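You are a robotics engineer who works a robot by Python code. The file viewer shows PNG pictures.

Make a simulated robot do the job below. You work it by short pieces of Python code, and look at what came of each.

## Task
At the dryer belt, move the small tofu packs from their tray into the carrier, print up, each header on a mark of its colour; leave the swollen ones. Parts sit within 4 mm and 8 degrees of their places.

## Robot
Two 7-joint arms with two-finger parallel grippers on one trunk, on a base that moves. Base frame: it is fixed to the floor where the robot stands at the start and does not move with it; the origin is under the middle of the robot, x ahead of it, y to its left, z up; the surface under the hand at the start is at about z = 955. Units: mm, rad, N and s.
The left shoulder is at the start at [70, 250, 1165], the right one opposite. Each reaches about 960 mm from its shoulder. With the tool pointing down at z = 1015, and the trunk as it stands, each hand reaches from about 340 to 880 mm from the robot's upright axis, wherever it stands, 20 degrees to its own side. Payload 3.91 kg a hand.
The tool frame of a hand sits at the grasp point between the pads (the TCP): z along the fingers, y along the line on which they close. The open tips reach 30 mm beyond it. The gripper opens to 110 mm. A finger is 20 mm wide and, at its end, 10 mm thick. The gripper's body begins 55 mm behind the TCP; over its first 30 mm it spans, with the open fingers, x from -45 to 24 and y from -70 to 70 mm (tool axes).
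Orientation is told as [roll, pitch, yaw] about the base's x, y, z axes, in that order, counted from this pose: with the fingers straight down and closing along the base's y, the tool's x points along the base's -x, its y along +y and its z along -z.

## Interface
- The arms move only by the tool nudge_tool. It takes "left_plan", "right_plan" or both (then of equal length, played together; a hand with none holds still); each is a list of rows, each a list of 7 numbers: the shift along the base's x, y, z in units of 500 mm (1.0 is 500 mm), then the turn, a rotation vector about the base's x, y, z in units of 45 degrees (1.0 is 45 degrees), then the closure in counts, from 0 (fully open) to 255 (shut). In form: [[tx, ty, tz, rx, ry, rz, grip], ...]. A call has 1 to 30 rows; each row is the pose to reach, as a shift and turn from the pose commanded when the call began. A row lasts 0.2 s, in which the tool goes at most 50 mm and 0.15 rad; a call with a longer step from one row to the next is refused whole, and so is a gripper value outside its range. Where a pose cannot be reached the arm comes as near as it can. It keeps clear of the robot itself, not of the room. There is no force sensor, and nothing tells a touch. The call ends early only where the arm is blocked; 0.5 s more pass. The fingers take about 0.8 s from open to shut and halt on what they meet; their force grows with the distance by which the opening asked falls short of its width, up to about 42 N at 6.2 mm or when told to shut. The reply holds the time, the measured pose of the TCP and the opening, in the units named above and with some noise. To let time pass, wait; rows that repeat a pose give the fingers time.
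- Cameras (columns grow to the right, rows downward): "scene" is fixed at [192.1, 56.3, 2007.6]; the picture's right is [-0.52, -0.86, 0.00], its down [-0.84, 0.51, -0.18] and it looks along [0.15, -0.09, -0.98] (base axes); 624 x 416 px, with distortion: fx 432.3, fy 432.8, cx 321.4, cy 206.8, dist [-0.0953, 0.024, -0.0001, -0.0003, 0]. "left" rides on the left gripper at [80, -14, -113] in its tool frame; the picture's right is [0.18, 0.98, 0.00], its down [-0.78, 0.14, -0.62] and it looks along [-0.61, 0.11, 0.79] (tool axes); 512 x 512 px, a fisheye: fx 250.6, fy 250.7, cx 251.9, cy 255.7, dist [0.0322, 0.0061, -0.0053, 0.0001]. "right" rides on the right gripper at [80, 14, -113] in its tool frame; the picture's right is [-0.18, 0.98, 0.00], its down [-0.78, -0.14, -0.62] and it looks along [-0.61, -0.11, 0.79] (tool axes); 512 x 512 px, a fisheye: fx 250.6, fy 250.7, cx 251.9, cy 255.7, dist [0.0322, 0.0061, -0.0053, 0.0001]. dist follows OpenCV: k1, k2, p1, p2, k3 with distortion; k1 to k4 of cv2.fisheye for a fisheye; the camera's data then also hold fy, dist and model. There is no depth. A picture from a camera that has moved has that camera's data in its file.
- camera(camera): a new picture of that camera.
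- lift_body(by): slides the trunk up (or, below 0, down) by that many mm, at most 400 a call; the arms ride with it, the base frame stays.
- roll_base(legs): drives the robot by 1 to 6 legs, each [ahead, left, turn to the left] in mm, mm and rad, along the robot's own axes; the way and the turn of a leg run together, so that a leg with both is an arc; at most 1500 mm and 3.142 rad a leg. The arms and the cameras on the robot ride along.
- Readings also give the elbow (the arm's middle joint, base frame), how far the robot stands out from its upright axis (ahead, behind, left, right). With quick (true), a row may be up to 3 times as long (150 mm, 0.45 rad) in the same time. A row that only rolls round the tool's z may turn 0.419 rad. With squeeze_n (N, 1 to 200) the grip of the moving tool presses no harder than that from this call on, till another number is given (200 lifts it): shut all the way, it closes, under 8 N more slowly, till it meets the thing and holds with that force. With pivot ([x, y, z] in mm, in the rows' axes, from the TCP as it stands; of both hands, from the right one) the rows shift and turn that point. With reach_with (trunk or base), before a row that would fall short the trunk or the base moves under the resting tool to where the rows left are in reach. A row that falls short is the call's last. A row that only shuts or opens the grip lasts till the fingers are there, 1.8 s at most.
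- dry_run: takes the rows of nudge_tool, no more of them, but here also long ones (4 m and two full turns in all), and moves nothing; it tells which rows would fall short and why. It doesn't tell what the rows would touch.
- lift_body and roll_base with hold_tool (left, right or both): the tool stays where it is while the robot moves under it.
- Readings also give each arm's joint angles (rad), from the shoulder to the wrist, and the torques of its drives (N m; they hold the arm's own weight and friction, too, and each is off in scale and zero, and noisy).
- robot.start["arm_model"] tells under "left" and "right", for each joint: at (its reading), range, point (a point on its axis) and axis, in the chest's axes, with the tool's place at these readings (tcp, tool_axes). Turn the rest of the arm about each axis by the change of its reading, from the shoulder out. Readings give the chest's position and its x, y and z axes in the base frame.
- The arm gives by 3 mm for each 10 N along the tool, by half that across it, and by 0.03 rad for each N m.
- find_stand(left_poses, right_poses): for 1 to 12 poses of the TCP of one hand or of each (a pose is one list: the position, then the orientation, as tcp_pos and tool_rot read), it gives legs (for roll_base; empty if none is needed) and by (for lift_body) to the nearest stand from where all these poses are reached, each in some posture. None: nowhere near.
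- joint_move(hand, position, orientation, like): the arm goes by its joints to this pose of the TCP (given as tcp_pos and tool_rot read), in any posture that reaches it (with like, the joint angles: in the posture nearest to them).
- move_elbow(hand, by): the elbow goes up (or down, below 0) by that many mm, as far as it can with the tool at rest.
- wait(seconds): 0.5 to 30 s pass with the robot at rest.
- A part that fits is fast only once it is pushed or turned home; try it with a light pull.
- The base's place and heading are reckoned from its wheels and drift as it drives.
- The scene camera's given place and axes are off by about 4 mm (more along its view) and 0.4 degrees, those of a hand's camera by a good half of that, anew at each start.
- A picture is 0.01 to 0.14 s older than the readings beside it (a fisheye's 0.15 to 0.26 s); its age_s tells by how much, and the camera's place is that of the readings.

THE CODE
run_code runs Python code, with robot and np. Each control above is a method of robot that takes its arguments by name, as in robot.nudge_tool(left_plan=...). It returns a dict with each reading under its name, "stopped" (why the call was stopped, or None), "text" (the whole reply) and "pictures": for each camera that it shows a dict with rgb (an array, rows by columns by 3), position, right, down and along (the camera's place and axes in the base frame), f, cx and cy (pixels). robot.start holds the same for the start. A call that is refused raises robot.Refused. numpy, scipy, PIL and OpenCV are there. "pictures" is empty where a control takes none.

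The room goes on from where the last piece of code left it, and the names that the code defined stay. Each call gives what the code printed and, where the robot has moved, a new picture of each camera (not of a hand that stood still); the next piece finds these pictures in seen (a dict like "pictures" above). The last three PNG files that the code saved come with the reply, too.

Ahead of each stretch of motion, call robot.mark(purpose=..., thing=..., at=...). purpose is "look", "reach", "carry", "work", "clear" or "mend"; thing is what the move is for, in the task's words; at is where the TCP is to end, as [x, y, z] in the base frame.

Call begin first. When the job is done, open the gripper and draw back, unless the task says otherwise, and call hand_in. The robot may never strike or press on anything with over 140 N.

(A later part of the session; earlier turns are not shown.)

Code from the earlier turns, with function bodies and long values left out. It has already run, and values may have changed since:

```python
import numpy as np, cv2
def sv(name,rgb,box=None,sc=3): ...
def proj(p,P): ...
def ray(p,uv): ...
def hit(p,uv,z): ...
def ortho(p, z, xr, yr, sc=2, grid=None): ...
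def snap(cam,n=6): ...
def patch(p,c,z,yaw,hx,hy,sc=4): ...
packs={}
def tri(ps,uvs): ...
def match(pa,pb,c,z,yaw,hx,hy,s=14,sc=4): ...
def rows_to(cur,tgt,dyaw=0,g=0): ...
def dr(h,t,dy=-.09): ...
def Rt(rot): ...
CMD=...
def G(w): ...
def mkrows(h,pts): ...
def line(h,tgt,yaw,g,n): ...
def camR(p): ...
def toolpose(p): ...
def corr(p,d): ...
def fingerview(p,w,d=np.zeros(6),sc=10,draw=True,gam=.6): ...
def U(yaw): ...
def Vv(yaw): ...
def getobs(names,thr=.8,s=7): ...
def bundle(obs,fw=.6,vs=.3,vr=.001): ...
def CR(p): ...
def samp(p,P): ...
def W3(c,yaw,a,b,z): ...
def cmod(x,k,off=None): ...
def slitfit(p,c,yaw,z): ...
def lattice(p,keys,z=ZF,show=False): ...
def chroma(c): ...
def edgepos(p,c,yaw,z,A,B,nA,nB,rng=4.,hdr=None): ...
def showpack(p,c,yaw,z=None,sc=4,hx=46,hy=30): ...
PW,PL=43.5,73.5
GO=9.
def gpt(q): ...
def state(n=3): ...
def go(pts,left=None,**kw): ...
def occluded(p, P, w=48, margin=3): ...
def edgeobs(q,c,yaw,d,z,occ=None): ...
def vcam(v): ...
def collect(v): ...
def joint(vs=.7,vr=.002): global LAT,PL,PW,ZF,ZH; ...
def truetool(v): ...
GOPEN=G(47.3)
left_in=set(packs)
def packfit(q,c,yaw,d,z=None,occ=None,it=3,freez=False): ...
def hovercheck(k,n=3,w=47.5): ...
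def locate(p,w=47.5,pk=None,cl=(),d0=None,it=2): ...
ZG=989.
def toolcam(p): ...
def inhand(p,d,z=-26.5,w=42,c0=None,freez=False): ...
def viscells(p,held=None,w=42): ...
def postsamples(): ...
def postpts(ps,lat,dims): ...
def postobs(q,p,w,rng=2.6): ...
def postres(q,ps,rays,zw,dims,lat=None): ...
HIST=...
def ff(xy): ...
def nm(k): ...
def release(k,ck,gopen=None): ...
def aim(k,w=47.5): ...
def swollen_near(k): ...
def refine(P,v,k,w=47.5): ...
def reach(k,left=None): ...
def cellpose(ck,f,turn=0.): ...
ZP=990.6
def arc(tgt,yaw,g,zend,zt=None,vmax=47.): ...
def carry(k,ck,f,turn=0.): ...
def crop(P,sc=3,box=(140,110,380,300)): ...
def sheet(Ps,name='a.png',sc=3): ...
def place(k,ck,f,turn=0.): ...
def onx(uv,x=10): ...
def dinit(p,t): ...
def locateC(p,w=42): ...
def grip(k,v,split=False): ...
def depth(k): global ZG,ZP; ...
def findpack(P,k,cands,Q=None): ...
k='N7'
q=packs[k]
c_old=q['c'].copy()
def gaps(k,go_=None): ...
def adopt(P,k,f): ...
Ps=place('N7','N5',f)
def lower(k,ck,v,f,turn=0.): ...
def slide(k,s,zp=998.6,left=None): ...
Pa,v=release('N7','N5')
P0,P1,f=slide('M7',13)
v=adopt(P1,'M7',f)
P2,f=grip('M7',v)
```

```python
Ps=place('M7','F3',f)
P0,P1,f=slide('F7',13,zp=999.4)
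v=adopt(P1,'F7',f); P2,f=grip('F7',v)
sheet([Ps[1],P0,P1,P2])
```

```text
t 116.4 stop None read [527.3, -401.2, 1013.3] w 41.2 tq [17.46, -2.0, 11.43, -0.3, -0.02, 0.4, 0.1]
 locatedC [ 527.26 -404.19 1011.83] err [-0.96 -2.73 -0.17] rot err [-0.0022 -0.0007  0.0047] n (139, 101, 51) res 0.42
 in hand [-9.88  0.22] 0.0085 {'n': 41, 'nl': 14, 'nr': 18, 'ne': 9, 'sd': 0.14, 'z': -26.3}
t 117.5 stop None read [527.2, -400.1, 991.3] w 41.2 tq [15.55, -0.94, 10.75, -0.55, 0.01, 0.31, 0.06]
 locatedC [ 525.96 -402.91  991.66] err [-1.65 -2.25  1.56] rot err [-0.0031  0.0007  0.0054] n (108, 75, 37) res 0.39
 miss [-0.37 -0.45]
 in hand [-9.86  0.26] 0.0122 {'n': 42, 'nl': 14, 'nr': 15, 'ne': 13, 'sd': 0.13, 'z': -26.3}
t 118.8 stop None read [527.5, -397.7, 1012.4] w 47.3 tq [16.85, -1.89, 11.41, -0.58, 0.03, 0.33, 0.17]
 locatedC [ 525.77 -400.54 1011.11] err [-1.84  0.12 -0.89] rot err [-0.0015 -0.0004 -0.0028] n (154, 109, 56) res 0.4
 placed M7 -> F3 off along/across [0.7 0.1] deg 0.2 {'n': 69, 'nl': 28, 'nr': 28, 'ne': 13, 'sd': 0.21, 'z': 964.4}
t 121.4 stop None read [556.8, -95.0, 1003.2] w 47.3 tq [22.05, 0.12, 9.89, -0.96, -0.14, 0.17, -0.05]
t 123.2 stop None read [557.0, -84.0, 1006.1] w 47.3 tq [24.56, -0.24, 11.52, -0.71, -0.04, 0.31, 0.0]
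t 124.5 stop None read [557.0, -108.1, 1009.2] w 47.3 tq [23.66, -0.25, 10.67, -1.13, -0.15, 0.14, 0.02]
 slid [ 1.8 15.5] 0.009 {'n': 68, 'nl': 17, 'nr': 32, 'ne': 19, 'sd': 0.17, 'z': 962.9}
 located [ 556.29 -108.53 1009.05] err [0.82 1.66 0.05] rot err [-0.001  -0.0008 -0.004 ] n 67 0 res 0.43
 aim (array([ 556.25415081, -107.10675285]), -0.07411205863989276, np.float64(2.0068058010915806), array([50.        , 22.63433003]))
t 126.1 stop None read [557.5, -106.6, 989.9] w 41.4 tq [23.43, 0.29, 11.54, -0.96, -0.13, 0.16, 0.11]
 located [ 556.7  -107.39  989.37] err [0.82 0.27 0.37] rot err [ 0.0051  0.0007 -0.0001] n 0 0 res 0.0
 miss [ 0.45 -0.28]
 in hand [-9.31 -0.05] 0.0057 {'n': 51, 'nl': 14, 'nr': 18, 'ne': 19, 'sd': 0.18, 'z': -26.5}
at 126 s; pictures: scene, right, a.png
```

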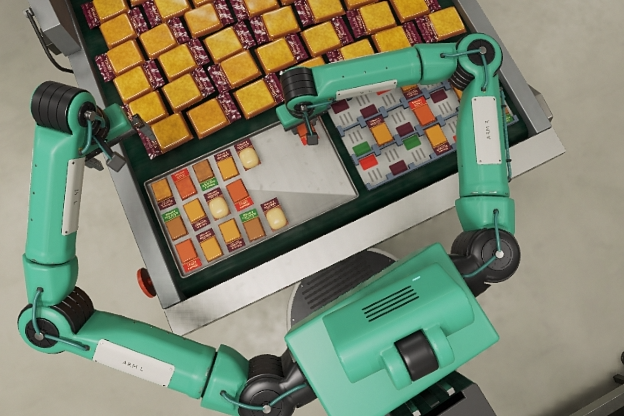

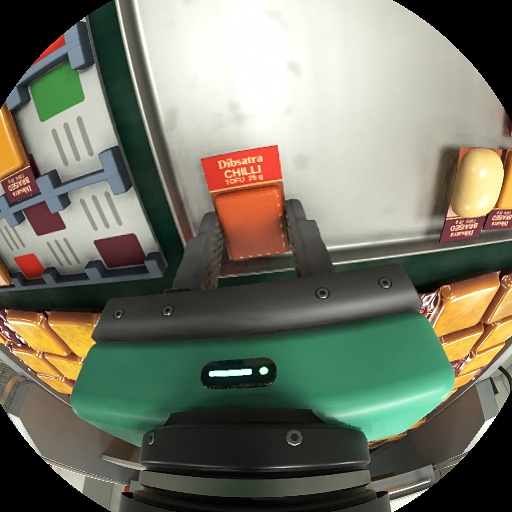

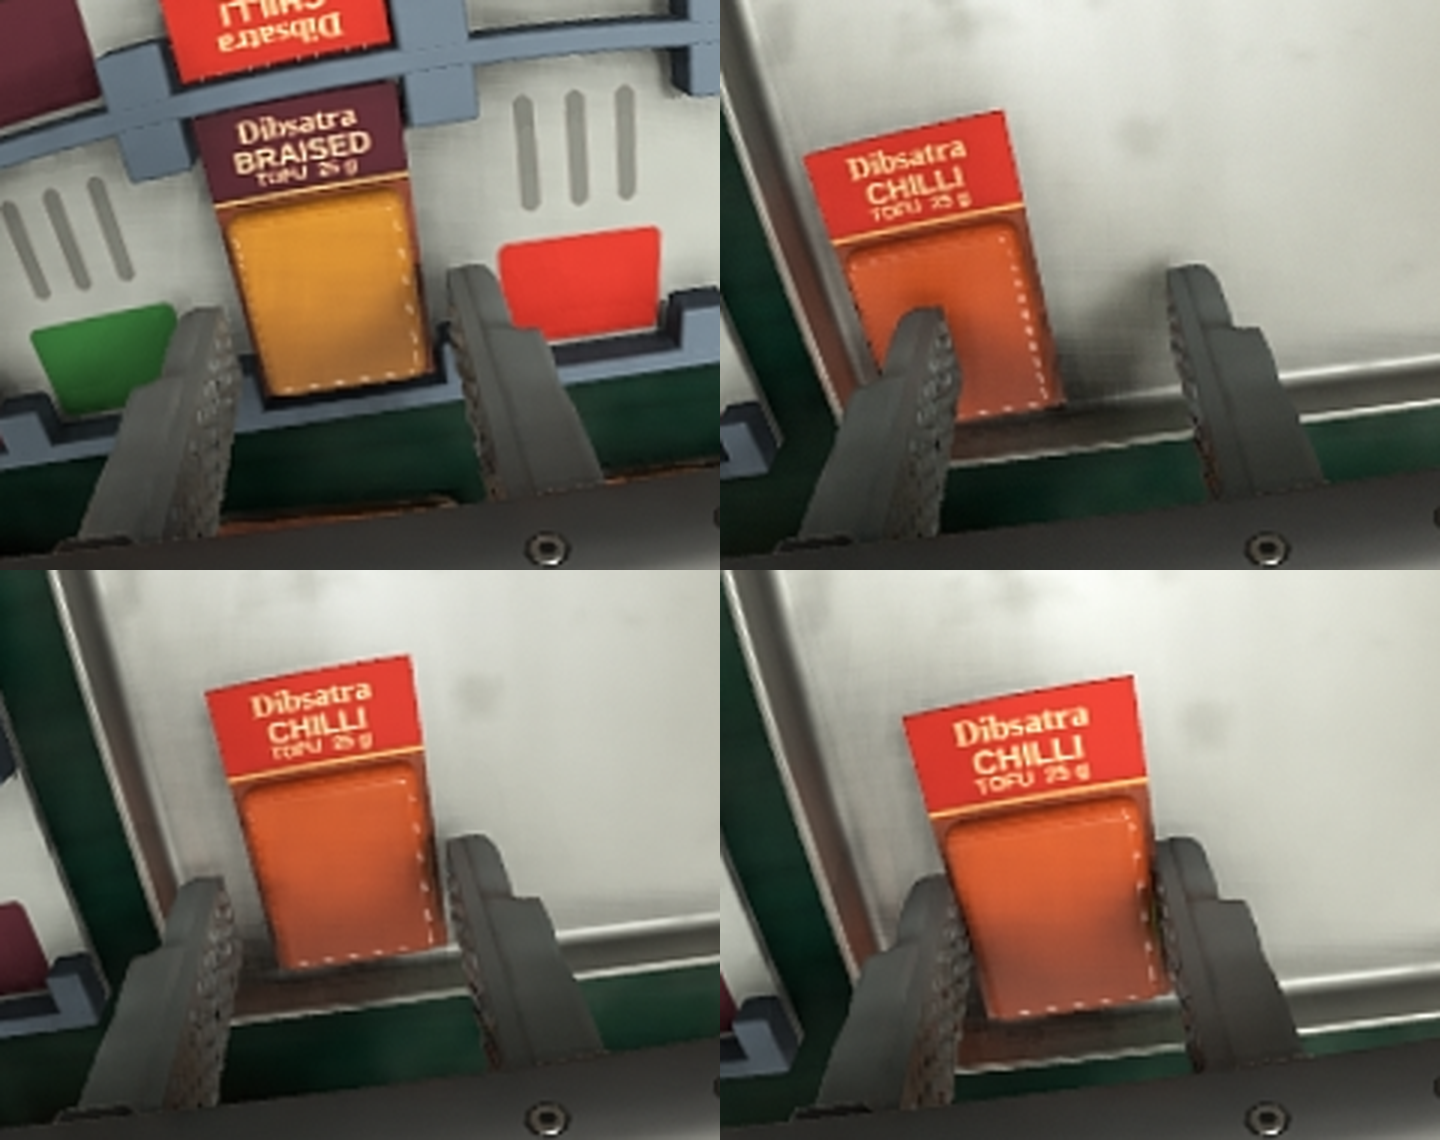

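```python
Ps=place('F7','F6',f); sheet(Ps)
def dry(tg,yaw,lt=None):
    a={'right_plan':mkrows('right',[[*tg,yaw,GOPEN]])}
    if lt is not None: a['left_plan']=mkrows('left',[[*lt,0.,0.]])
    return robot.dry_run(**a)['text'][:300]
for lt in [(560,440,1219),(520,480,1219)]:
    for k in ['F0','M0','N0']:
        q=packs[k]; g=gpt(q)-Vv(q['yaw'])*13
        print(lt,k,np.round(g),dry([*g,989],q['yaw'],lt),'|',dry([*g,1034],q['yaw'],lt))
```

```text
t 130.4 stop None read [508.2, -584.7, 1012.9] w 41.4 tq [12.35, -0.98, 11.85, 0.03, -0.01, 0.2, 0.1]
 locatedC [ 506.56 -588.62 1012.23] err [-1.64 -2.14  0.23] rot err [0.0004 0.0002 0.004 ] n (81, 60, 32) res 0.42
 in hand [-9.5   0.02] 0.0119 {'n': 34, 'nl': 14, 'nr': 18, 'ne': 2, 'sd': 0.19, 'z': -26.5}
t 131.6 stop None read [508.3, -586.9, 990.3] w 41.4 tq [12.24, -1.37, 11.55, 0.01, 0.02, 0.23, 0.04]
 locatedC [ 505.36 -587.25  990.54] err [-2.55 -1.1   0.44] rot err [-0.0014  0.0009  0.0031] n (60, 51, 30) res 0.55
 miss [-0.76  0.37]
 in hand [-9.1  -0.02] 0.0059 {'n': 51, 'nl': 14, 'nr': 18, 'ne': 19, 'sd': 0.18, 'z': -26.5}
t 132.9 stop None read [507.3, -583.7, 1011.3] w 47.4 tq [13.16, -0.6, 11.37, 0.29, 0.02, 0.34, 0.1]
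 locatedC [ 505.37 -586.57 1009.26] err [-2.55 -0.43 -2.74] rot err [ 0.0025 -0.0002  0.0037] n (87, 64, 35) res 0.4
 placed F7 -> F6 off along/across [-0.6 -0.3] deg 0.4 {'n': 83, 'nl': 32, 'nr': 32, 'ne': 19, 'sd': 0.19, 'z': 964.4}
(560, 440, 1219) F0 [596. 268.] right hand would fall short: row 1 (row 1: joint 2 at its end (1 is at the shoulder); short by 11.0 mm and 0.0 rad; no clear posture reaches the last pose from here; it does with the base 100.0 mm ahead and 0.0 to the left; it does with the tool turned by [0.157, -0.209, 0.0] rad about the base axes | right hand would fall short: row 1 (row 1: joint 2 at its end (1 is at the shoulder); short by 13.0 mm and 0.0 rad; no clear posture reaches the last pose from here; it does with the base 100.0 mm ahead and 0.0 to the left; it does with the tool turned by [0.157, -0.209, 0.0] rad about the base axes
(560, 440, 1219) M0 [494. 279.] every row is in reach | every row is in reach
(560, 440, 1219) N0 [429. 285.] every row is in reach | every row is in reach
(520, 480, 1219) F0 [596. 268.] right hand would fall short: row 1 (row 1: joint 2 at its end (1 is at the shoulder); short by 11.0 mm and 0.0 rad; no clear posture reaches the last pose from here; it does with the base 100.0 mm ahead and 0.0 to the left; it does with the tool turned by [0.157, -0.209, 0.0] rad about the base axes | right hand would fall short: row 1 (row 1: joint 2 at its end (1 is at the shoulder); short by 13.0 mm and 0.0 rad; no clear posture reaches the last pose from here; it does with the base 100.0 mm ahead and 0.0 to the left; it does with the tool turned by [0.157, -0.209, 0.0] rad about the base axes
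(520, 480, 1219) M0 [494. 279.] every row is in reach | every row is in reach
(520, 480, 1219) N0 [429. 285.] every row is in reach | every row is in reach
at 133 s; pictures: scene, right, a.png
```

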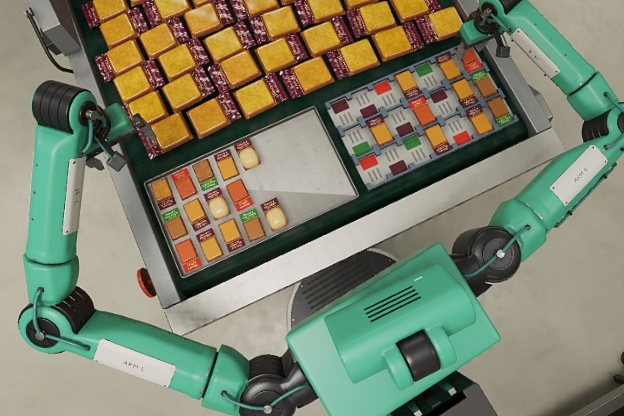

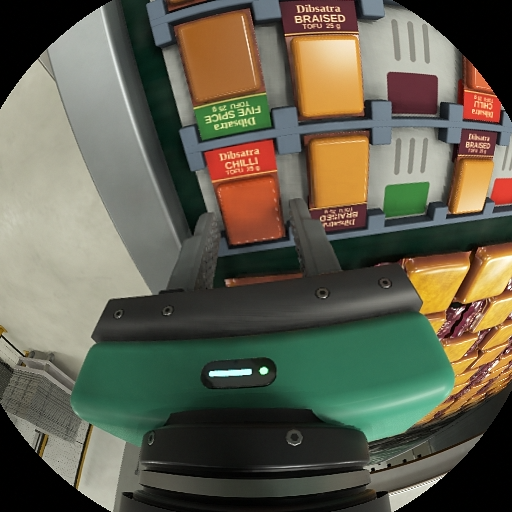

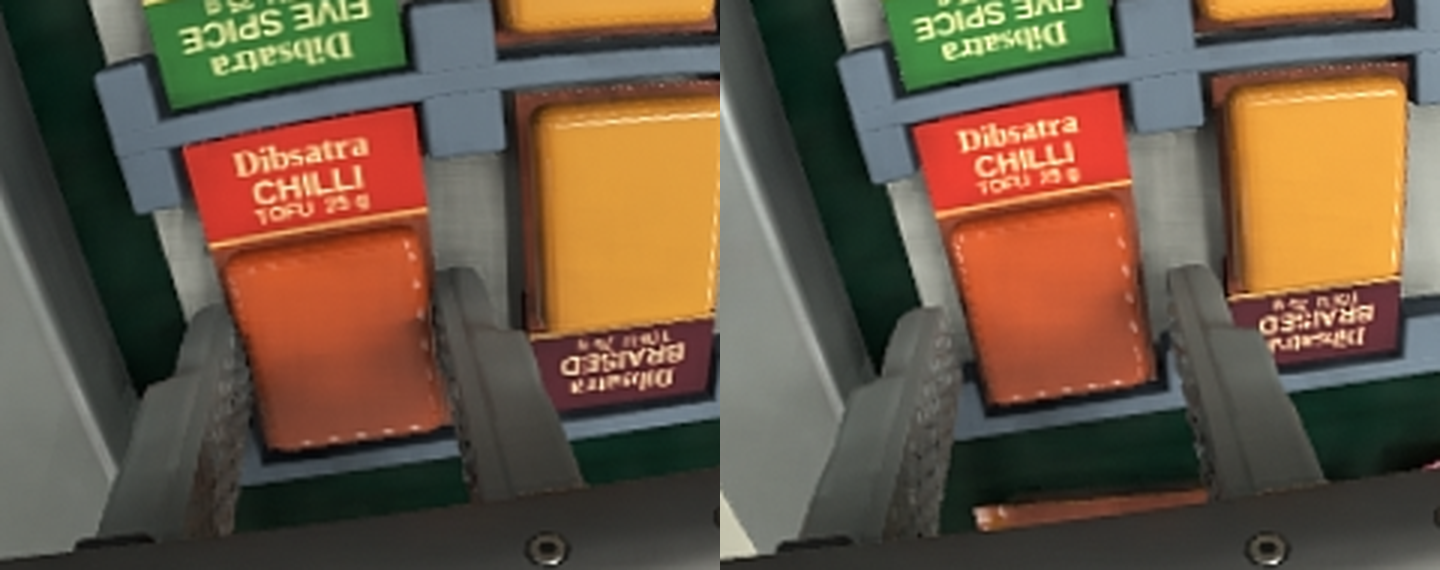

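```python
ZT=1038.
def arc(tgt,yaw,g,zend,zt=None,vmax=48.):
    zt=ZT if zt is None else zt
    c=CMD['right']; p0=c['p'].copy(); pts=[]; z0=p0[2]
    if z0<1005: z0+=24; pts.append([p0[0],p0[1],z0,c['yaw'],c['g']])
    d=np.array(tgt[:2])-p0[:2]; D=np.linalg.norm(d); dy=yaw-c['yaw']
    n=3
    while True:
        w=np.minimum(np.minimum(np.array([.16,.6]+[1]*40)[:n],np.array([.22,.65]+[1]*40)[:n][::-1]),1)
        if D/w.sum()*w.max()<=vmax and abs(dy)/w.sum()*w.max()<=.145: break
        n+=1
    s=np.cumsum(w)/w.sum()
    zs=np.full(n,zt); zs[0]=min(zt-3,z0+22); zs[-1]=zt-8
    for si,z in zip(s,zs): pts.append([*(p0[:2]+d*si),z,c['yaw']+dy*si,c['g']+(g-c['g'])*si])
    pts.append([*tgt[:2],zend+3,yaw,g]); pts.append([*tgt[:2],zend,yaw,g])
    return pts
def leftaside(n):
    m=min(n,10); L=line('left',[560,450,1219.4],0.,0.,m); return L+[L[-1]]*(n-m)
depth('F3'); P1,v=reach('F3',left=leftaside); P2,f=grip('F3',v,split=aim('F3')[2]<1.6)
Ps=place('F3','M4',f)
sheet([P1,P2]+Ps)
```

```text
t 137.7 stop None read [560.0, 111.9, 1021.0] w 47.4 tq [26.48, 1.02, 11.37, -0.74, 0.02, 0.3, 0.11]
 located [ 560.63  111.33 1019.19] err [ 0.83  0.53 -0.81] rot err [ 0.0007 -0.0027 -0.0022] n 601 0 res 0.69
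  seen F3 [ 0.2  -0.01] 0.001 {'n': 97, 'nl': 31, 'nr': 28, 'ne': 38, 'sd': 0.16, 'z': 962.9}
 aim [560.5 110.7] -0.14 tolerance 2.01 gaps [15.  15.1]
t 139.5 stop None read [559.3, 113.1, 991.3] w 41.5 tq [26.18, 0.29, 11.18, -0.87, 0.02, 0.33, 0.09]
 located [559.89 110.15 990.74] err [ 0.09 -0.62 -0.26] rot err [-0.0037  0.0045 -0.0024] n 328 0 res 0.47
 miss [-0.57 -0.53]
 in hand [9.81 0.34] 0.012 {'n': 36, 'nl': 7, 'nr': 10, 'ne': 19, 'sd': 0.07, 'z': -28.2}
t 144.0 stop None read [419.0, -451.5, 1012.2] w 41.5 tq [9.12, -1.5, 10.95, 0.06, 0.05, 0.21, 0.23]
 locatedC [ 416.58 -455.38 1011.78] err [-2.55 -2.78 -0.22] rot err [0.0008 0.0013 0.0025] n (146, 105, 52) res 0.4
 in hand [9.8  0.12] 0.0057 {'n': 35, 'nl': 7, 'nr': 9, 'ne': 19, 'sd': 0.08, 'z': -28.2}
t 145.3 stop None read [418.1, -451.3, 993.9] w 41.5 tq [9.6, -1.1, 10.81, -0.3, -0.02, 0.23, 0.11]
 locatedC [ 417.24 -453.42  992.81] err [-2.27 -1.62  0.71] rot err [ 0.0006  0.0032 -0.0024] n (118, 90, 45) res 0.4
 miss [0.07 0.19]
 in hand [10.34 -0.3 ] -0.0053 {'n': 41, 'nl': 9, 'nr': 13, 'ne': 19, 'sd': 0.19, 'z': -28.2}
t 146.3 stop None read [419.0, -450.8, 1014.1] w 47.2 tq [9.62, -0.93, 10.45, -0.72, -0.03, 0.37, 0.2]
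 locatedC [ 417.1  -452.78 1007.48] err [-2.41 -0.99 -4.52] rot err [ 0.0011  0.0021 -0.0018] n (152, 118, 62) res 0.41
 placed F3 -> M4 off along/across [0.7 0.1] deg -0.8 {'n': 84, 'nl': 29, 'nr': 27, 'ne': 28, 'sd': 0.51, 'z': 964.4}
at 146 s; pictures: scene, right, left, a.png
```

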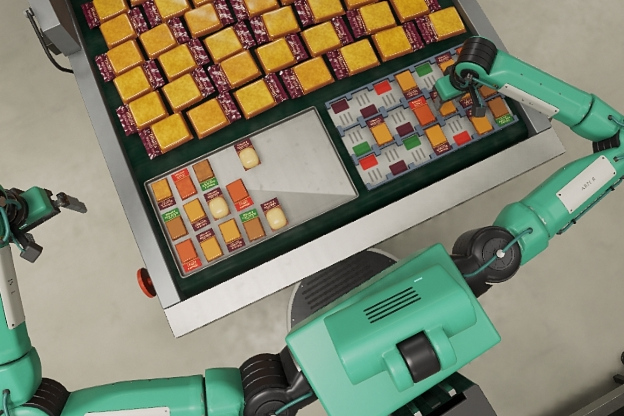

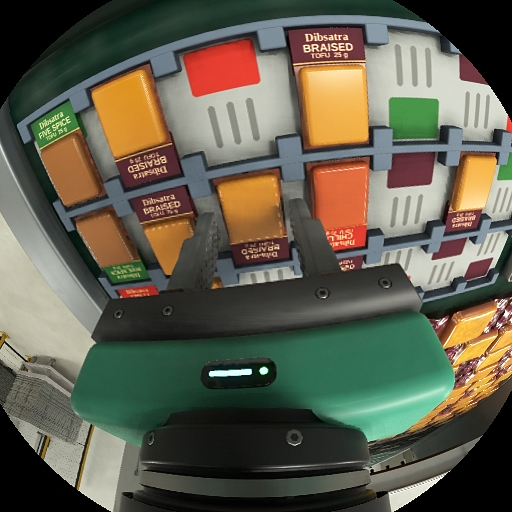

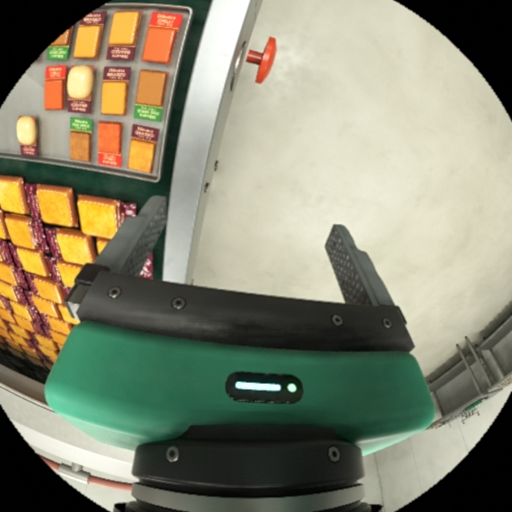

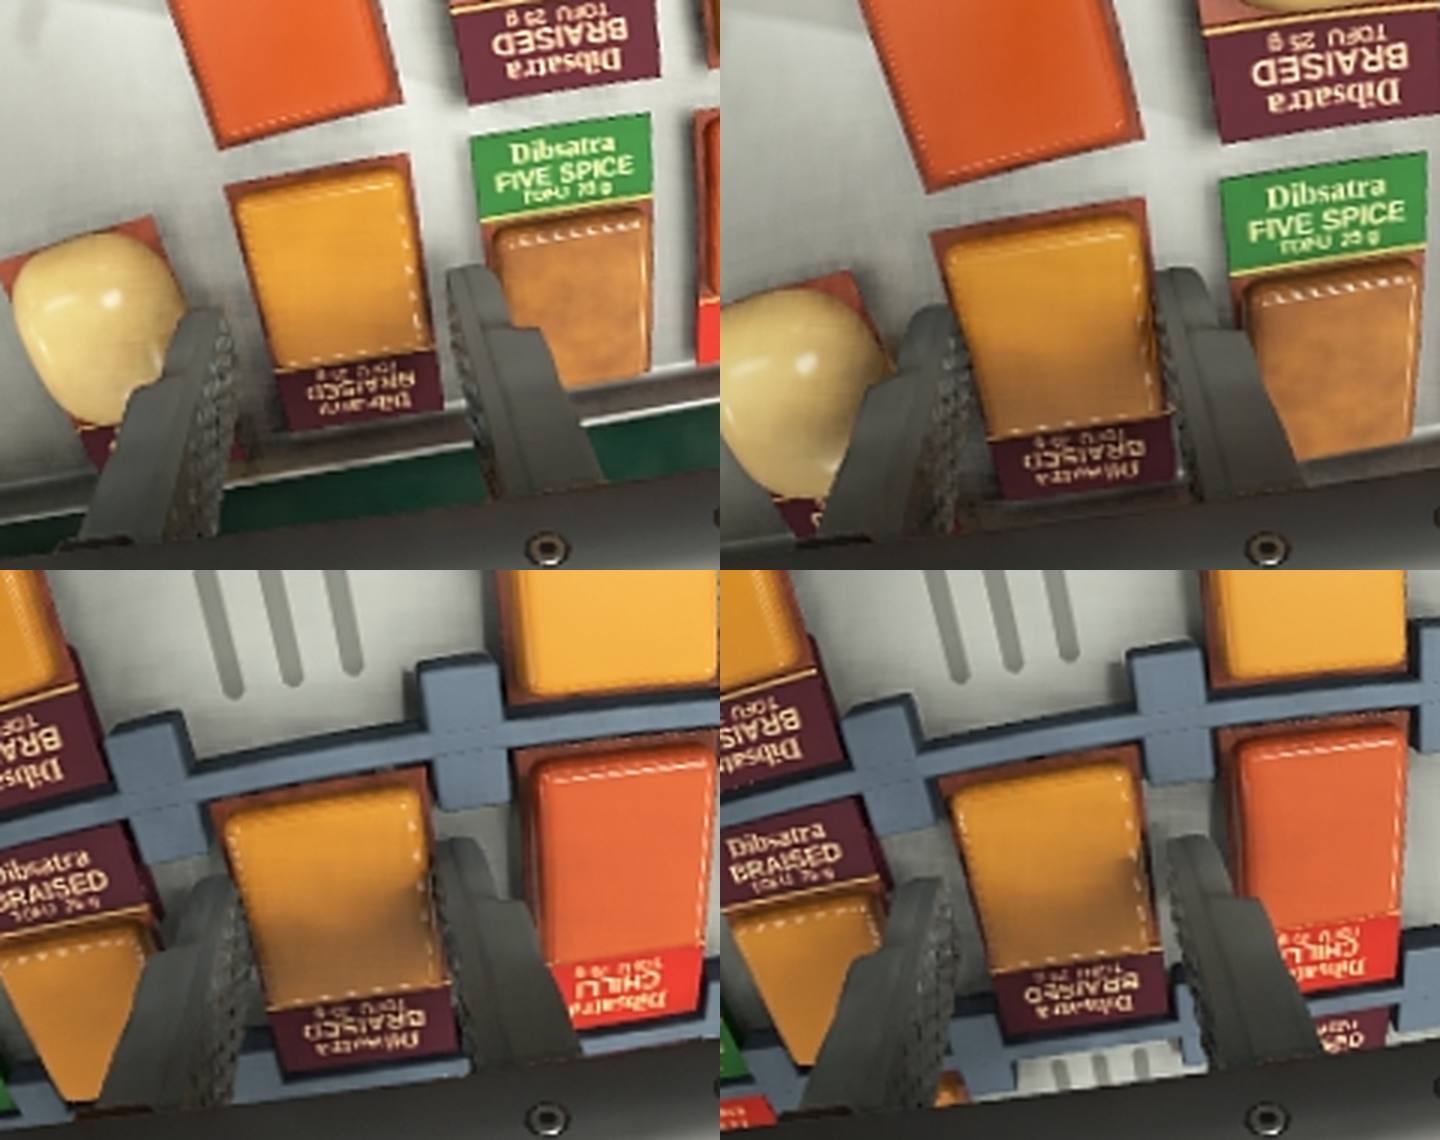

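```python
def refsw(P,v,k):
    q=packs[k]; f=packfit(vcam(v),q['c'],q['yaw'],1,z=971.6,occ=lambda X:occluded(P,X,47.5,1.5),it=4); print(' swollen',k,np.round(f[0]-q['c'],2),round(f[1]-q['yaw'],3),f[2])
    if f[2]['n']>60 and f[2]['sd']<.3 and min(f[2]['nl'],f[2]['nr'])>8: q['c'],q['yaw']=f[0],f[1]
refsw(P1,v,'M2'); refsw(P1,v,'F4')
depth('M3'); P1,v=reach('M3'); refsw(P1,v,'M2'); refsw(P1,v,'N4'); print(aim('M3'))
P2,f=grip('M3',v,split=aim('M3')[2]<1.6)
Ps=place('M3','N4',f)
sheet([P1,P2]+Ps)
```

```text
swollen M2 [1.22 0.16] -0.014 {'n': 98, 'nl': 32, 'nr': 30, 'ne': 36, 'sd': 0.22, 'z': 971.6}
 swollen F4 [-0.13  0.75] -0.001 {'n': 30, 'nl': 11, 'nr': 0, 'ne': 19, 'sd': 0.1, 'z': 971.6}
t 150.7 stop None read [493.4, 119.2, 1022.2] w 47.2 tq [23.82, 0.64, 11.25, -1.63, -0.24, 0.16, 0.07]
 located [ 495.75  118.11 1019.83] err [ 0.88 -0.43 -0.17] rot err [-0.0005  0.0018 -0.0033] n 575 0 res 0.68
  seen M3 [ 0.06 -0.15] 0.0 {'n': 83, 'nl': 32, 'nr': 32, 'ne': 19, 'sd': 0.11, 'z': 962.9}
 aim [495.3 118.3] -0.062 tolerance 1.88 gaps [13.8 50. ]
 swollen M2 [-0.29 -0.08] 0.005 {'n': 79, 'nl': 32, 'nr': 20, 'ne': 27, 'sd': 0.15, 'z': 971.6}
 swollen N4 [0.29 0.61] -0.004 {'n': 78, 'nl': 32, 'nr': 8, 'ne': 38, 'sd': 0.16, 'z': 971.6}
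(array([495.28559833, 118.32158622]), np.float64(-0.062339396666358425), np.float64(1.8700604896472477), array([13.74012098, 50.        ]))
t 152.6 stop None read [494.4, 119.8, 992.6] w 41.4 tq [24.61, 0.28, 11.65, -0.81, -0.14, 0.19, 0.12]
 located [495.14 118.47 990.99] err [ 0.45 -0.4  -0.01] rot err [0.0027 0.0063 0.0043] n 380 0 res 0.63
 miss [-0.15  0.15]
 in hand [-8.47 -0.28] 0.0016 {'n': 50, 'nl': 14, 'nr': 17, 'ne': 19, 'sd': 0.14, 'z': -28.3}
t 157.2 stop None read [353.7, -443.9, 1013.1] w 41.4 tq [5.33, -1.3, 9.5, -0.49, -0.08, 0.3, 0.13]
 locatedC [ 352.69 -447.6  1012.07] err [-1.89 -1.77  0.07] rot err [ 0.0038 -0.0002  0.0046] n (74, 60, 28) res 0.48
 in hand [-8.68  0.08] 0.0173 {'n': 34, 'nl': 14, 'nr': 18, 'ne': 2, 'sd': 0.23, 'z': -28.3}
t 158.4 stop None read [354.5, -445.1, 991.7] w 41.4 tq [6.25, 0.39, 8.85, 0.07, -0.09, 0.29, 0.15]
 locatedC [ 353.67 -446.13  992.14] err [-0.9  -0.54  0.04] rot err [0.0037 0.0019 0.0061] n (53, 46, 25) res 0.4
 miss [1.   0.61]
 in hand [-9.56  0.06] 0.0122 {'n': 51, 'nl': 14, 'nr': 18, 'ne': 19, 'sd': 0.2, 'z': -28.3}
t 159.6 stop None read [354.4, -445.6, 1013.5] w 47.4 tq [5.92, -1.14, 9.24, -0.74, -0.03, 0.21, 0.01]
 locatedC [ 352.1  -446.09 1010.4 ] err [-2.46 -0.5  -1.6 ] rot err [ 0.0029 -0.001  -0.0031] n (84, 67, 34) res 0.5
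 placed M3 -> N4 off along/across [-0.4  0.7] deg 0.6 {'n': 83, 'nl': 32, 'nr': 32, 'ne': 19, 'sd': 0.22, 'z': 964.4}
at 160 s; pictures: scene, right, a.png
```

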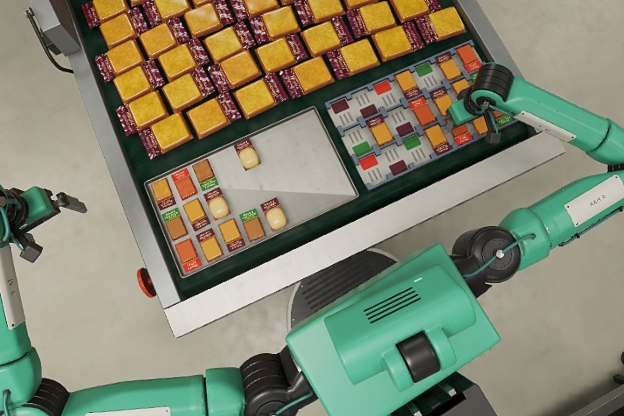

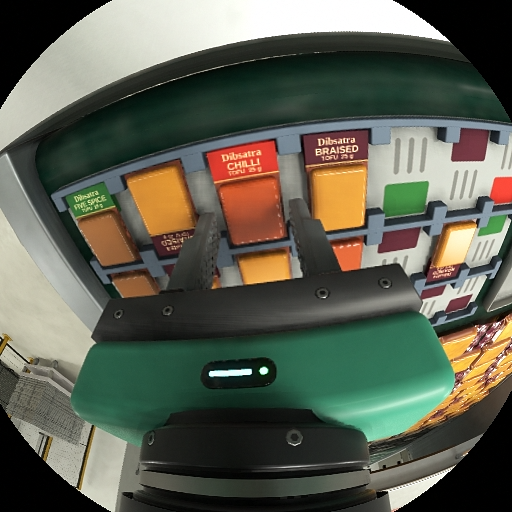

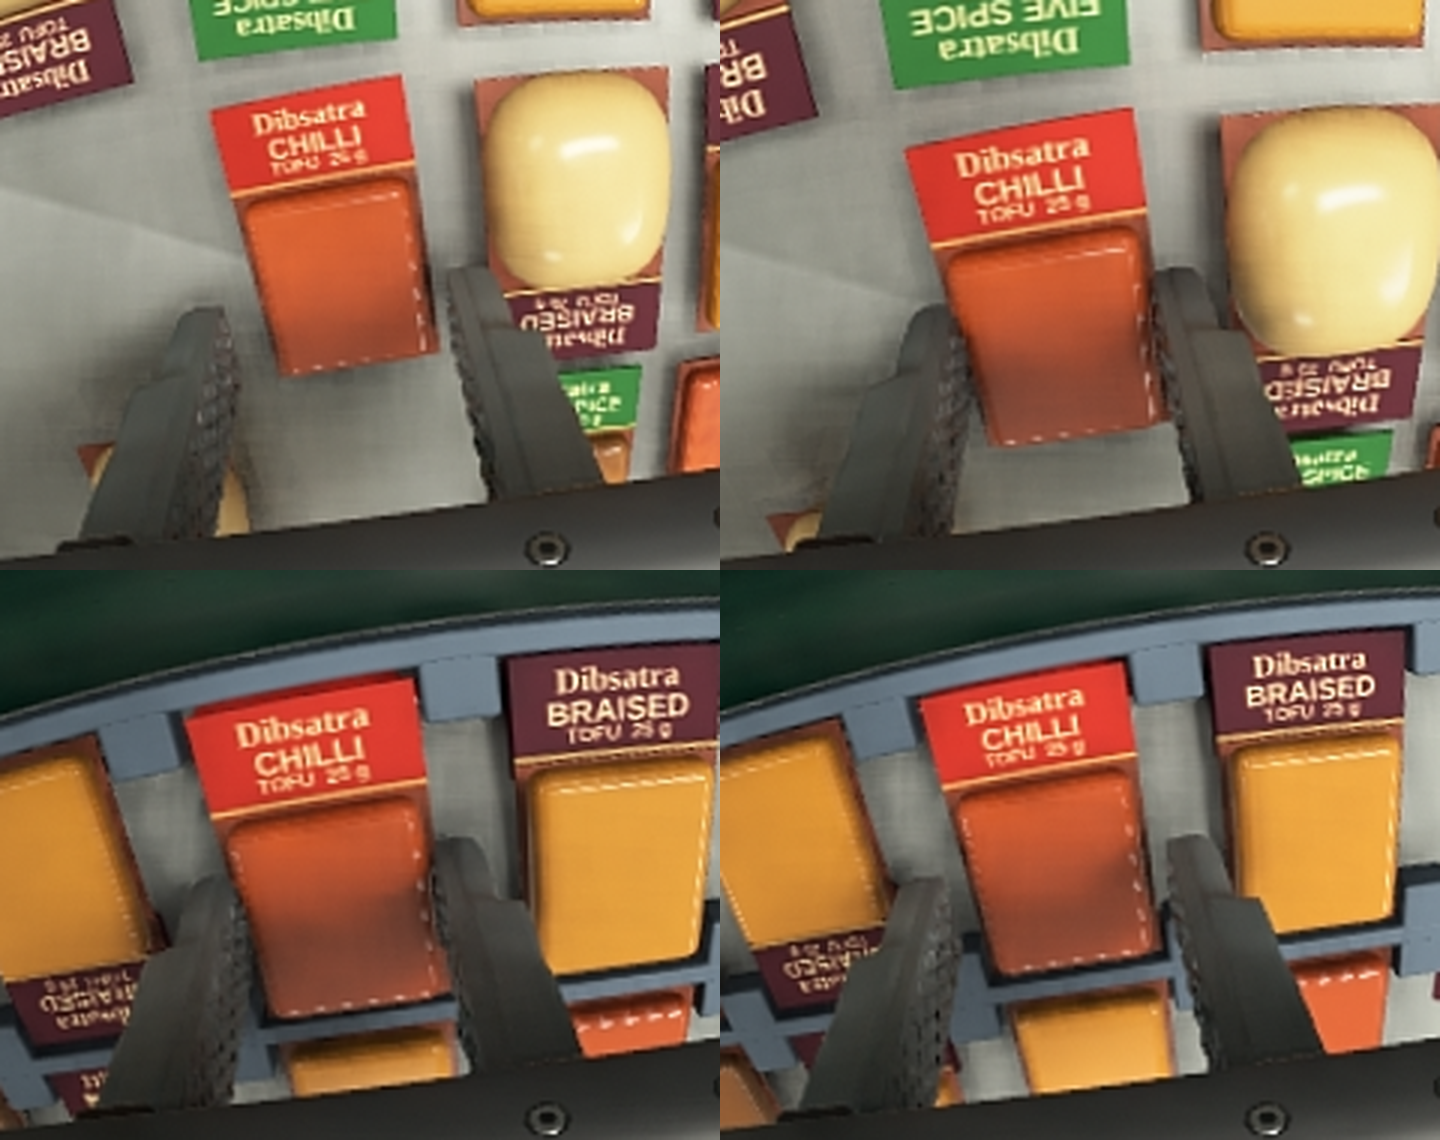

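```python
for k in ['N3','N2','N1','M1','F2','F1']:
    a=aim(k); print(k,np.round(a[0],1),round(a[2],2),np.round(a[3],1))
```

```text
N3 [394.3 128.3] 1.18 [12.4 16. ]
N2 [418.1 183.5] 1.4 [14.7 12.8]
N1 [405.  242.7] 1.96 [14.1 13.9]
M1 [508.2 233.5] 1.65 [13.3 14.7]
F2 [584.6 166.8] 1.55 [13.1 50. ]
F1 [572.6 225.9] 1.3 [14.4 12.6]
at 160 s; pictures: none, as the robot has not moved
```

```python
def pick(k):
    depth(k); P1,v=reach(k)
    assert np.abs((v['t']-CMD['right']['p'])[:2]).max()<3.5,'far off'
    P2,f=grip(k,v,split=aim(k)[2]<1.6); return [P1,P2],f
Pa,f=pick('N1'); Ps=place('N1','F0',f)
Pb,f=pick('N2')
sheet([Pa[1],Ps[1]]+Pb)
```

```text
t 164.4 stop None read [404.2, 243.6, 1011.6] w 47.4 tq [22.21, 2.63, 11.59, -1.39, -0.1, 0.31, 0.1]
 located [ 406.66  243.54 1010.4 ] err [ 2.1   0.59 -1.6 ] rot err [-0.005  -0.0033 -0.002 ] n 263 0 res 0.67
  seen N1 [0.99 0.14] 0.01 {'n': 71, 'nl': 13, 'nr': 24, 'ne': 34, 'sd': 0.17, 'z': 962.9}
 aim [405.6 242.7] -0.071 tolerance 2.0 gaps [14. 14.]
t 166.4 stop None read [405.6, 244.3, 990.8] w 41.4 tq [21.27, 1.42, 11.48, -1.28, -0.05, 0.23, 0.12]
 located [406.48 242.83 988.46] err [ 2.01 -0.01 -0.54] rot err [-0.0051  0.0004  0.0009] n 130 0 res 0.71
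 miss [0.85 0.14]
 in hand [ 8.29 -0.36] -0.0099 {'n': 38, 'nl': 10, 'nr': 9, 'ne': 19, 'sd': 0.05, 'z': -26.0}
t 170.6 stop None read [526.7, -213.1, 1013.7] w 41.4 tq [21.15, -1.18, 11.19, 0.03, -0.09, 0.28, 0.12]
 locatedC [ 526.71 -217.15 1013.23] err [-1.37 -2.57  1.23] rot err [-0.0002  0.0048  0.0002] n (98, 82, 38) res 0.33
 in hand [ 8.12 -0.09] -0.0012 {'n': 36, 'nl': 8, 'nr': 9, 'ne': 19, 'sd': 0.07, 'z': -26.0}
t 171.9 stop None read [526.5, -212.3, 991.2] w 41.4 tq [20.56, -0.7, 10.77, -0.26, -0.07, 0.2, 0.09]
 locatedC [ 526.26 -214.57  991.31] err [-2.02 -1.02  1.21] rot err [0.0004 0.0057 0.005 ] n (85, 56, 24) res 0.29
 miss [-0.77  0.52]
 in hand [ 8.81 -0.3 ] -0.0075 {'n': 37, 'nl': 9, 'nr': 9, 'ne': 19, 'sd': 0.1, 'z': -26.0}
t 173.1 stop None read [528.3, -213.1, 1013.6] w 47.2 tq [20.53, -1.72, 11.0, -0.58, 0.01, 0.27, 0.0]
 locatedC [ 527.04 -215.09 1009.82] err [-1.24 -1.54 -2.18] rot err [-0.0019  0.0054 -0.0033] n (102, 72, 36) res 0.28
 placed N1 -> F0 off along/across [0.  0.1] deg -0.2 {'n': 79, 'nl': 29, 'nr': 25, 'ne': 25, 'sd': 0.34, 'z': 964.4}
t 176.6 stop None read [416.0, 183.9, 1013.6] w 47.2 tq [22.05, 2.13, 11.37, -0.64, -0.12, 0.2, 0.12]
 located [ 417.56  184.23 1012.31] err [0.69 0.68 0.31] rot err [-0.0016 -0.0133 -0.003 ] n 234 0 res 0.47
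  seen N2 [0.33 0.06] 0.005 {'n': 83, 'nl': 32, 'nr': 32, 'ne': 19, 'sd': 0.15, 'z': 962.9}
 aim [418.3 183.4] -0.116 tolerance 1.49 gaps [50. 13.]
t 177.5 stop None read [418.6, 183.0, 995.2] w 47.2 tq [22.79, 1.75, 11.7, -0.65, -0.1, 0.24, 0.07]
t 178.5 stop None read [416.3, 183.9, 989.6] w 41.5 tq [22.89, 2.18, 11.7, -0.14, -0.03, 0.3, 0.11]
 located [418.31 183.54 988.79] err [ 0.97  0.09 -0.21] rot err [-0.0059 -0.0086  0.002 ] n 110 0 res 0.29
 miss [-0.01  0.11]
 in hand [-9.46 -0.06] 0.0061 {'n': 51, 'nl': 14, 'nr': 18, 'ne': 19, 'sd': 0.08, 'z': -26.2}
at 179 s; pictures: scene, right, a.png
```

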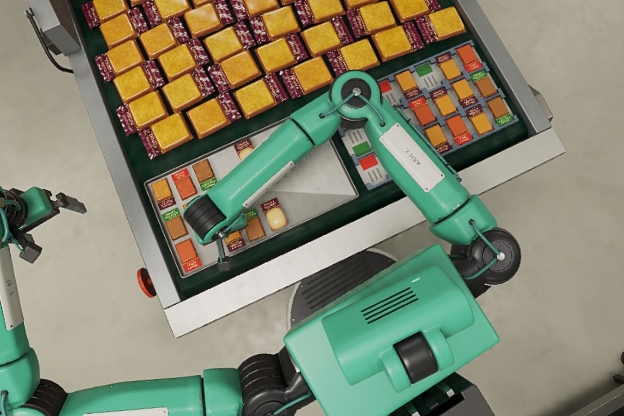

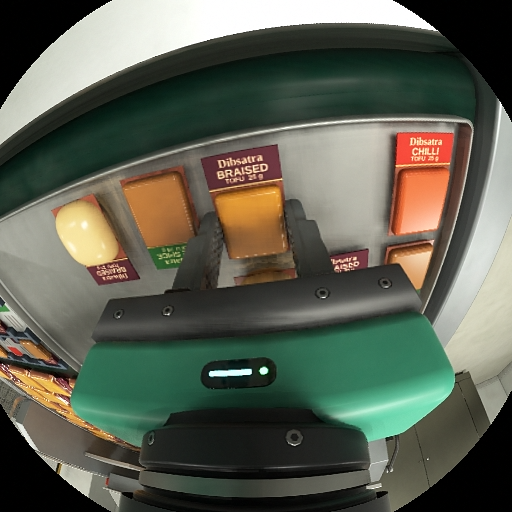

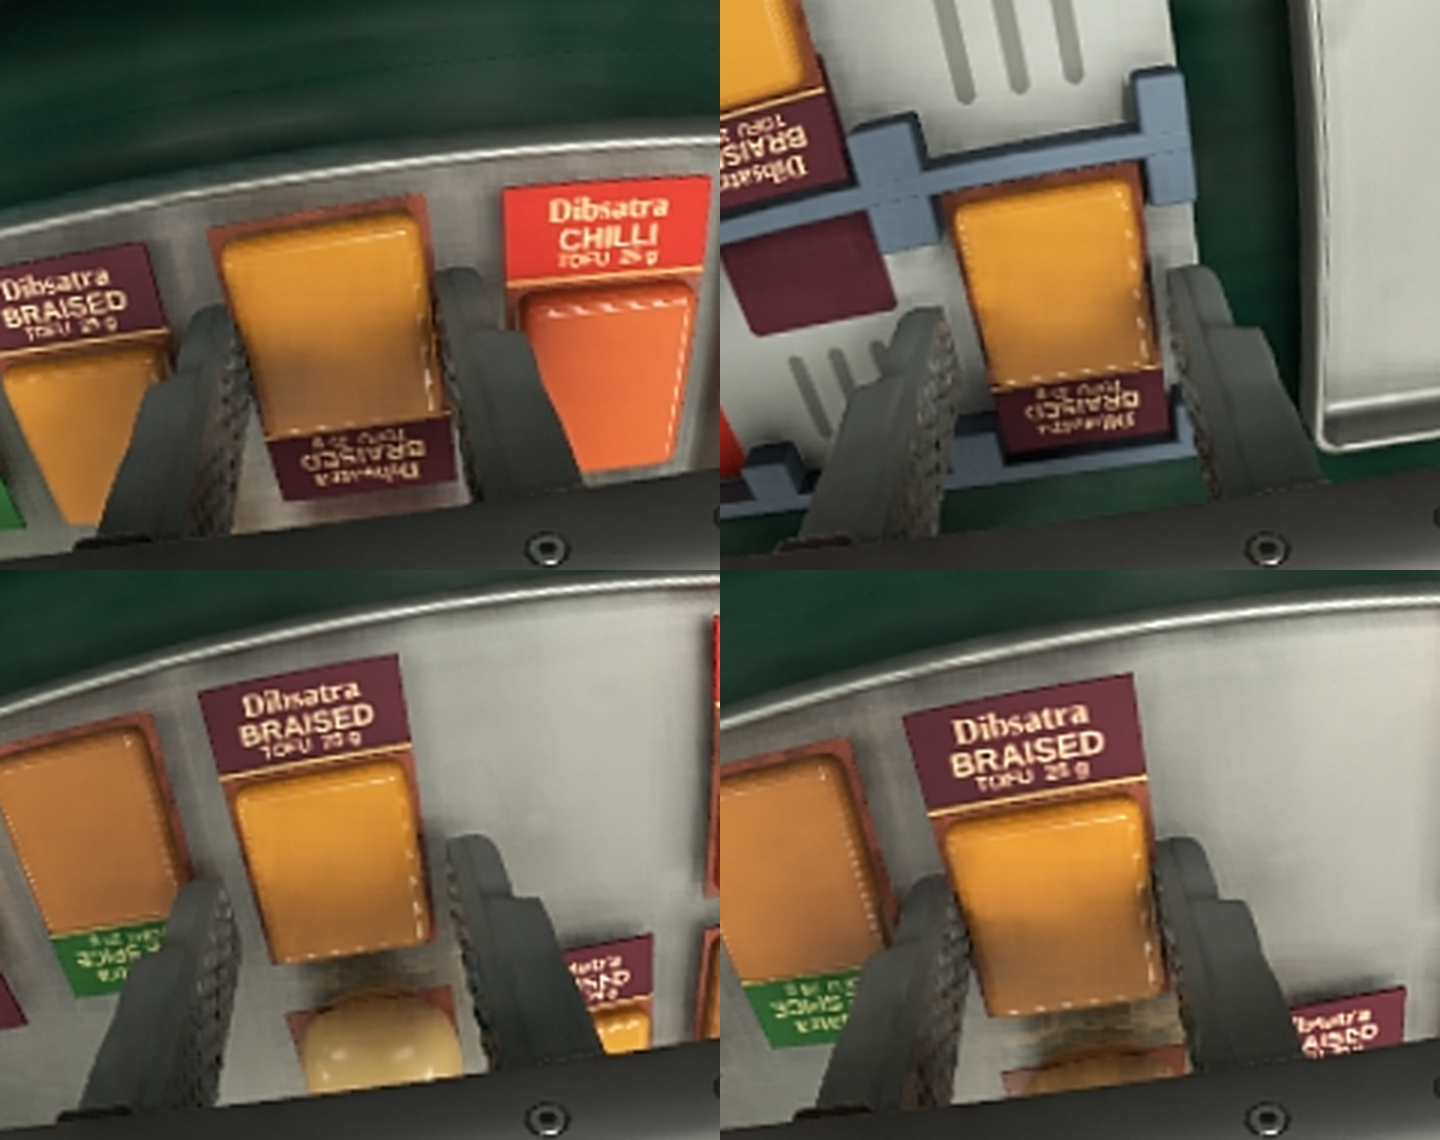

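```python
Ps=place('N2','M2',f)
Pb,f=pick('N3'); Pt=place('N3','F4',f)
sheet([Ps[1],Pb[1]]+Pt)
```

```text
t 183.0 stop None read [450.1, -329.9, 1013.7] w 41.3 tq [13.82, -0.96, 9.81, -0.42, -0.05, 0.32, 0.13]
 locatedC [ 449.39 -333.1  1012.69] err [-1.5  -2.15  0.69] rot err [-0.0028  0.0022 -0.0023] n (134, 106, 43) res 0.41
 in hand [-9.44  0.03] 0.0132 {'n': 39, 'nl': 14, 'nr': 18, 'ne': 7, 'sd': 0.09, 'z': -26.2}
t 184.1 stop None read [450.1, -330.1, 991.3] w 41.3 tq [14.38, -1.17, 9.71, 0.33, -0.07, 0.23, 0.17]
 locatedC [ 449.29 -330.79  992.11] err [-1.44 -0.24  2.01] rot err [-0.0033  0.0029  0.0021] n (106, 75, 33) res 0.44
 miss [0.13 1.2 ]
 in hand [-9.26  0.14] 0.0161 {'n': 41, 'nl': 11, 'nr': 19, 'ne': 11, 'sd': 0.09, 'z': -26.2}
t 185.3 stop None read [450.0, -330.4, 1012.5] w 47.5 tq [13.83, -1.71, 9.27, -0.48, 0.07, 0.32, 0.03]
 locatedC [ 448.44 -331.89 1005.53] err [-2.29 -1.34 -6.47] rot err [-0.0039  0.0041  0.0022] n (136, 100, 45) res 0.44
 placed N2 -> M2 off along/across [0.6 0.5] deg -1.1 {'n': 73, 'nl': 29, 'nr': 32, 'ne': 12, 'sd': 0.54, 'z': 964.4}
t 189.4 stop None read [393.2, 130.8, 1019.5] w 47.5 tq [22.15, 1.68, 11.17, -0.05, -0.02, 0.24, 0.15]
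 located [ 394.19  130.53 1020.56] err [0.67 1.48 0.56] rot err [-0.0083 -0.0052  0.0013] n 195 0 res 0.55
  seen N3 [-0.    0.03] 0.005 {'n': 102, 'nl': 32, 'nr': 32, 'ne': 38, 'sd': 0.22, 'z': 962.9}
 aim [394.3 129.1] -0.153 tolerance 2.01 gaps [50.  15.9]
t 191.1 stop None read [394.1, 129.6, 991.9] w 41.1 tq [21.61, 1.29, 11.36, -0.51, -0.16, 0.21, 0.2]
 located [393.18 129.97 991.52] err [-0.39  1.29  0.52] rot err [ 0.001  -0.0054 -0.0001] n 0 0 res 0.0
 miss [-1.12  0.85]
 in hand [ 7.3  -0.22] -0.0047 {'n': 46, 'nl': 9, 'nr': 18, 'ne': 19, 'sd': 0.08, 'z': -28.6}
t 195.8 stop None read [504.5, -459.0, 1013.4] w 41.4 tq [13.9, -1.06, 10.98, -0.24, -0.03, 0.32, 0.14]
 locatedC [ 502.15 -462.75 1012.76] err [-2.22 -1.79  0.76] rot err [-0.0018  0.0002 -0.0038] n (160, 129, 68) res 0.39
 in hand [ 7.6  -0.25] -0.0031 {'n': 44, 'nl': 8, 'nr': 17, 'ne': 19, 'sd': 0.09, 'z': -28.6}
t 196.9 stop None read [503.7, -460.9, 992.9] w 41.4 tq [14.01, 0.24, 11.05, 0.37, -0.09, 0.25, 0.05]
 locatedC [ 502.51 -461.29  994.22] err [-2.03 -0.31  2.12] rot err [-0.0019  0.0007 -0.0031] n (141, 107, 56) res 0.4
 miss [0.11 1.  ]
 in hand [ 7.85 -0.33] -0.0033 {'n': 44, 'nl': 8, 'nr': 17, 'ne': 19, 'sd': 0.11, 'z': -28.6}
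t 198.1 stop None read [503.6, -460.0, 1012.9] w 47.3 tq [13.8, -0.73, 11.13, -0.71, -0.04, 0.38, 0.16]
 locatedC [ 502.8  -462.14 1008.65] err [-1.74 -1.16 -3.35] rot err [-0.0019 -0.0004 -0.0031] n (168, 134, 72) res 0.4
 placed N3 -> F4 off along/across [ 0.5 -0.1] deg -0.1 {'n': 100, 'nl': 32, 'nr': 30, 'ne': 38, 'sd': 0.36, 'z': 964.4}
at 198 s; pictures: scene, right, a.png
```

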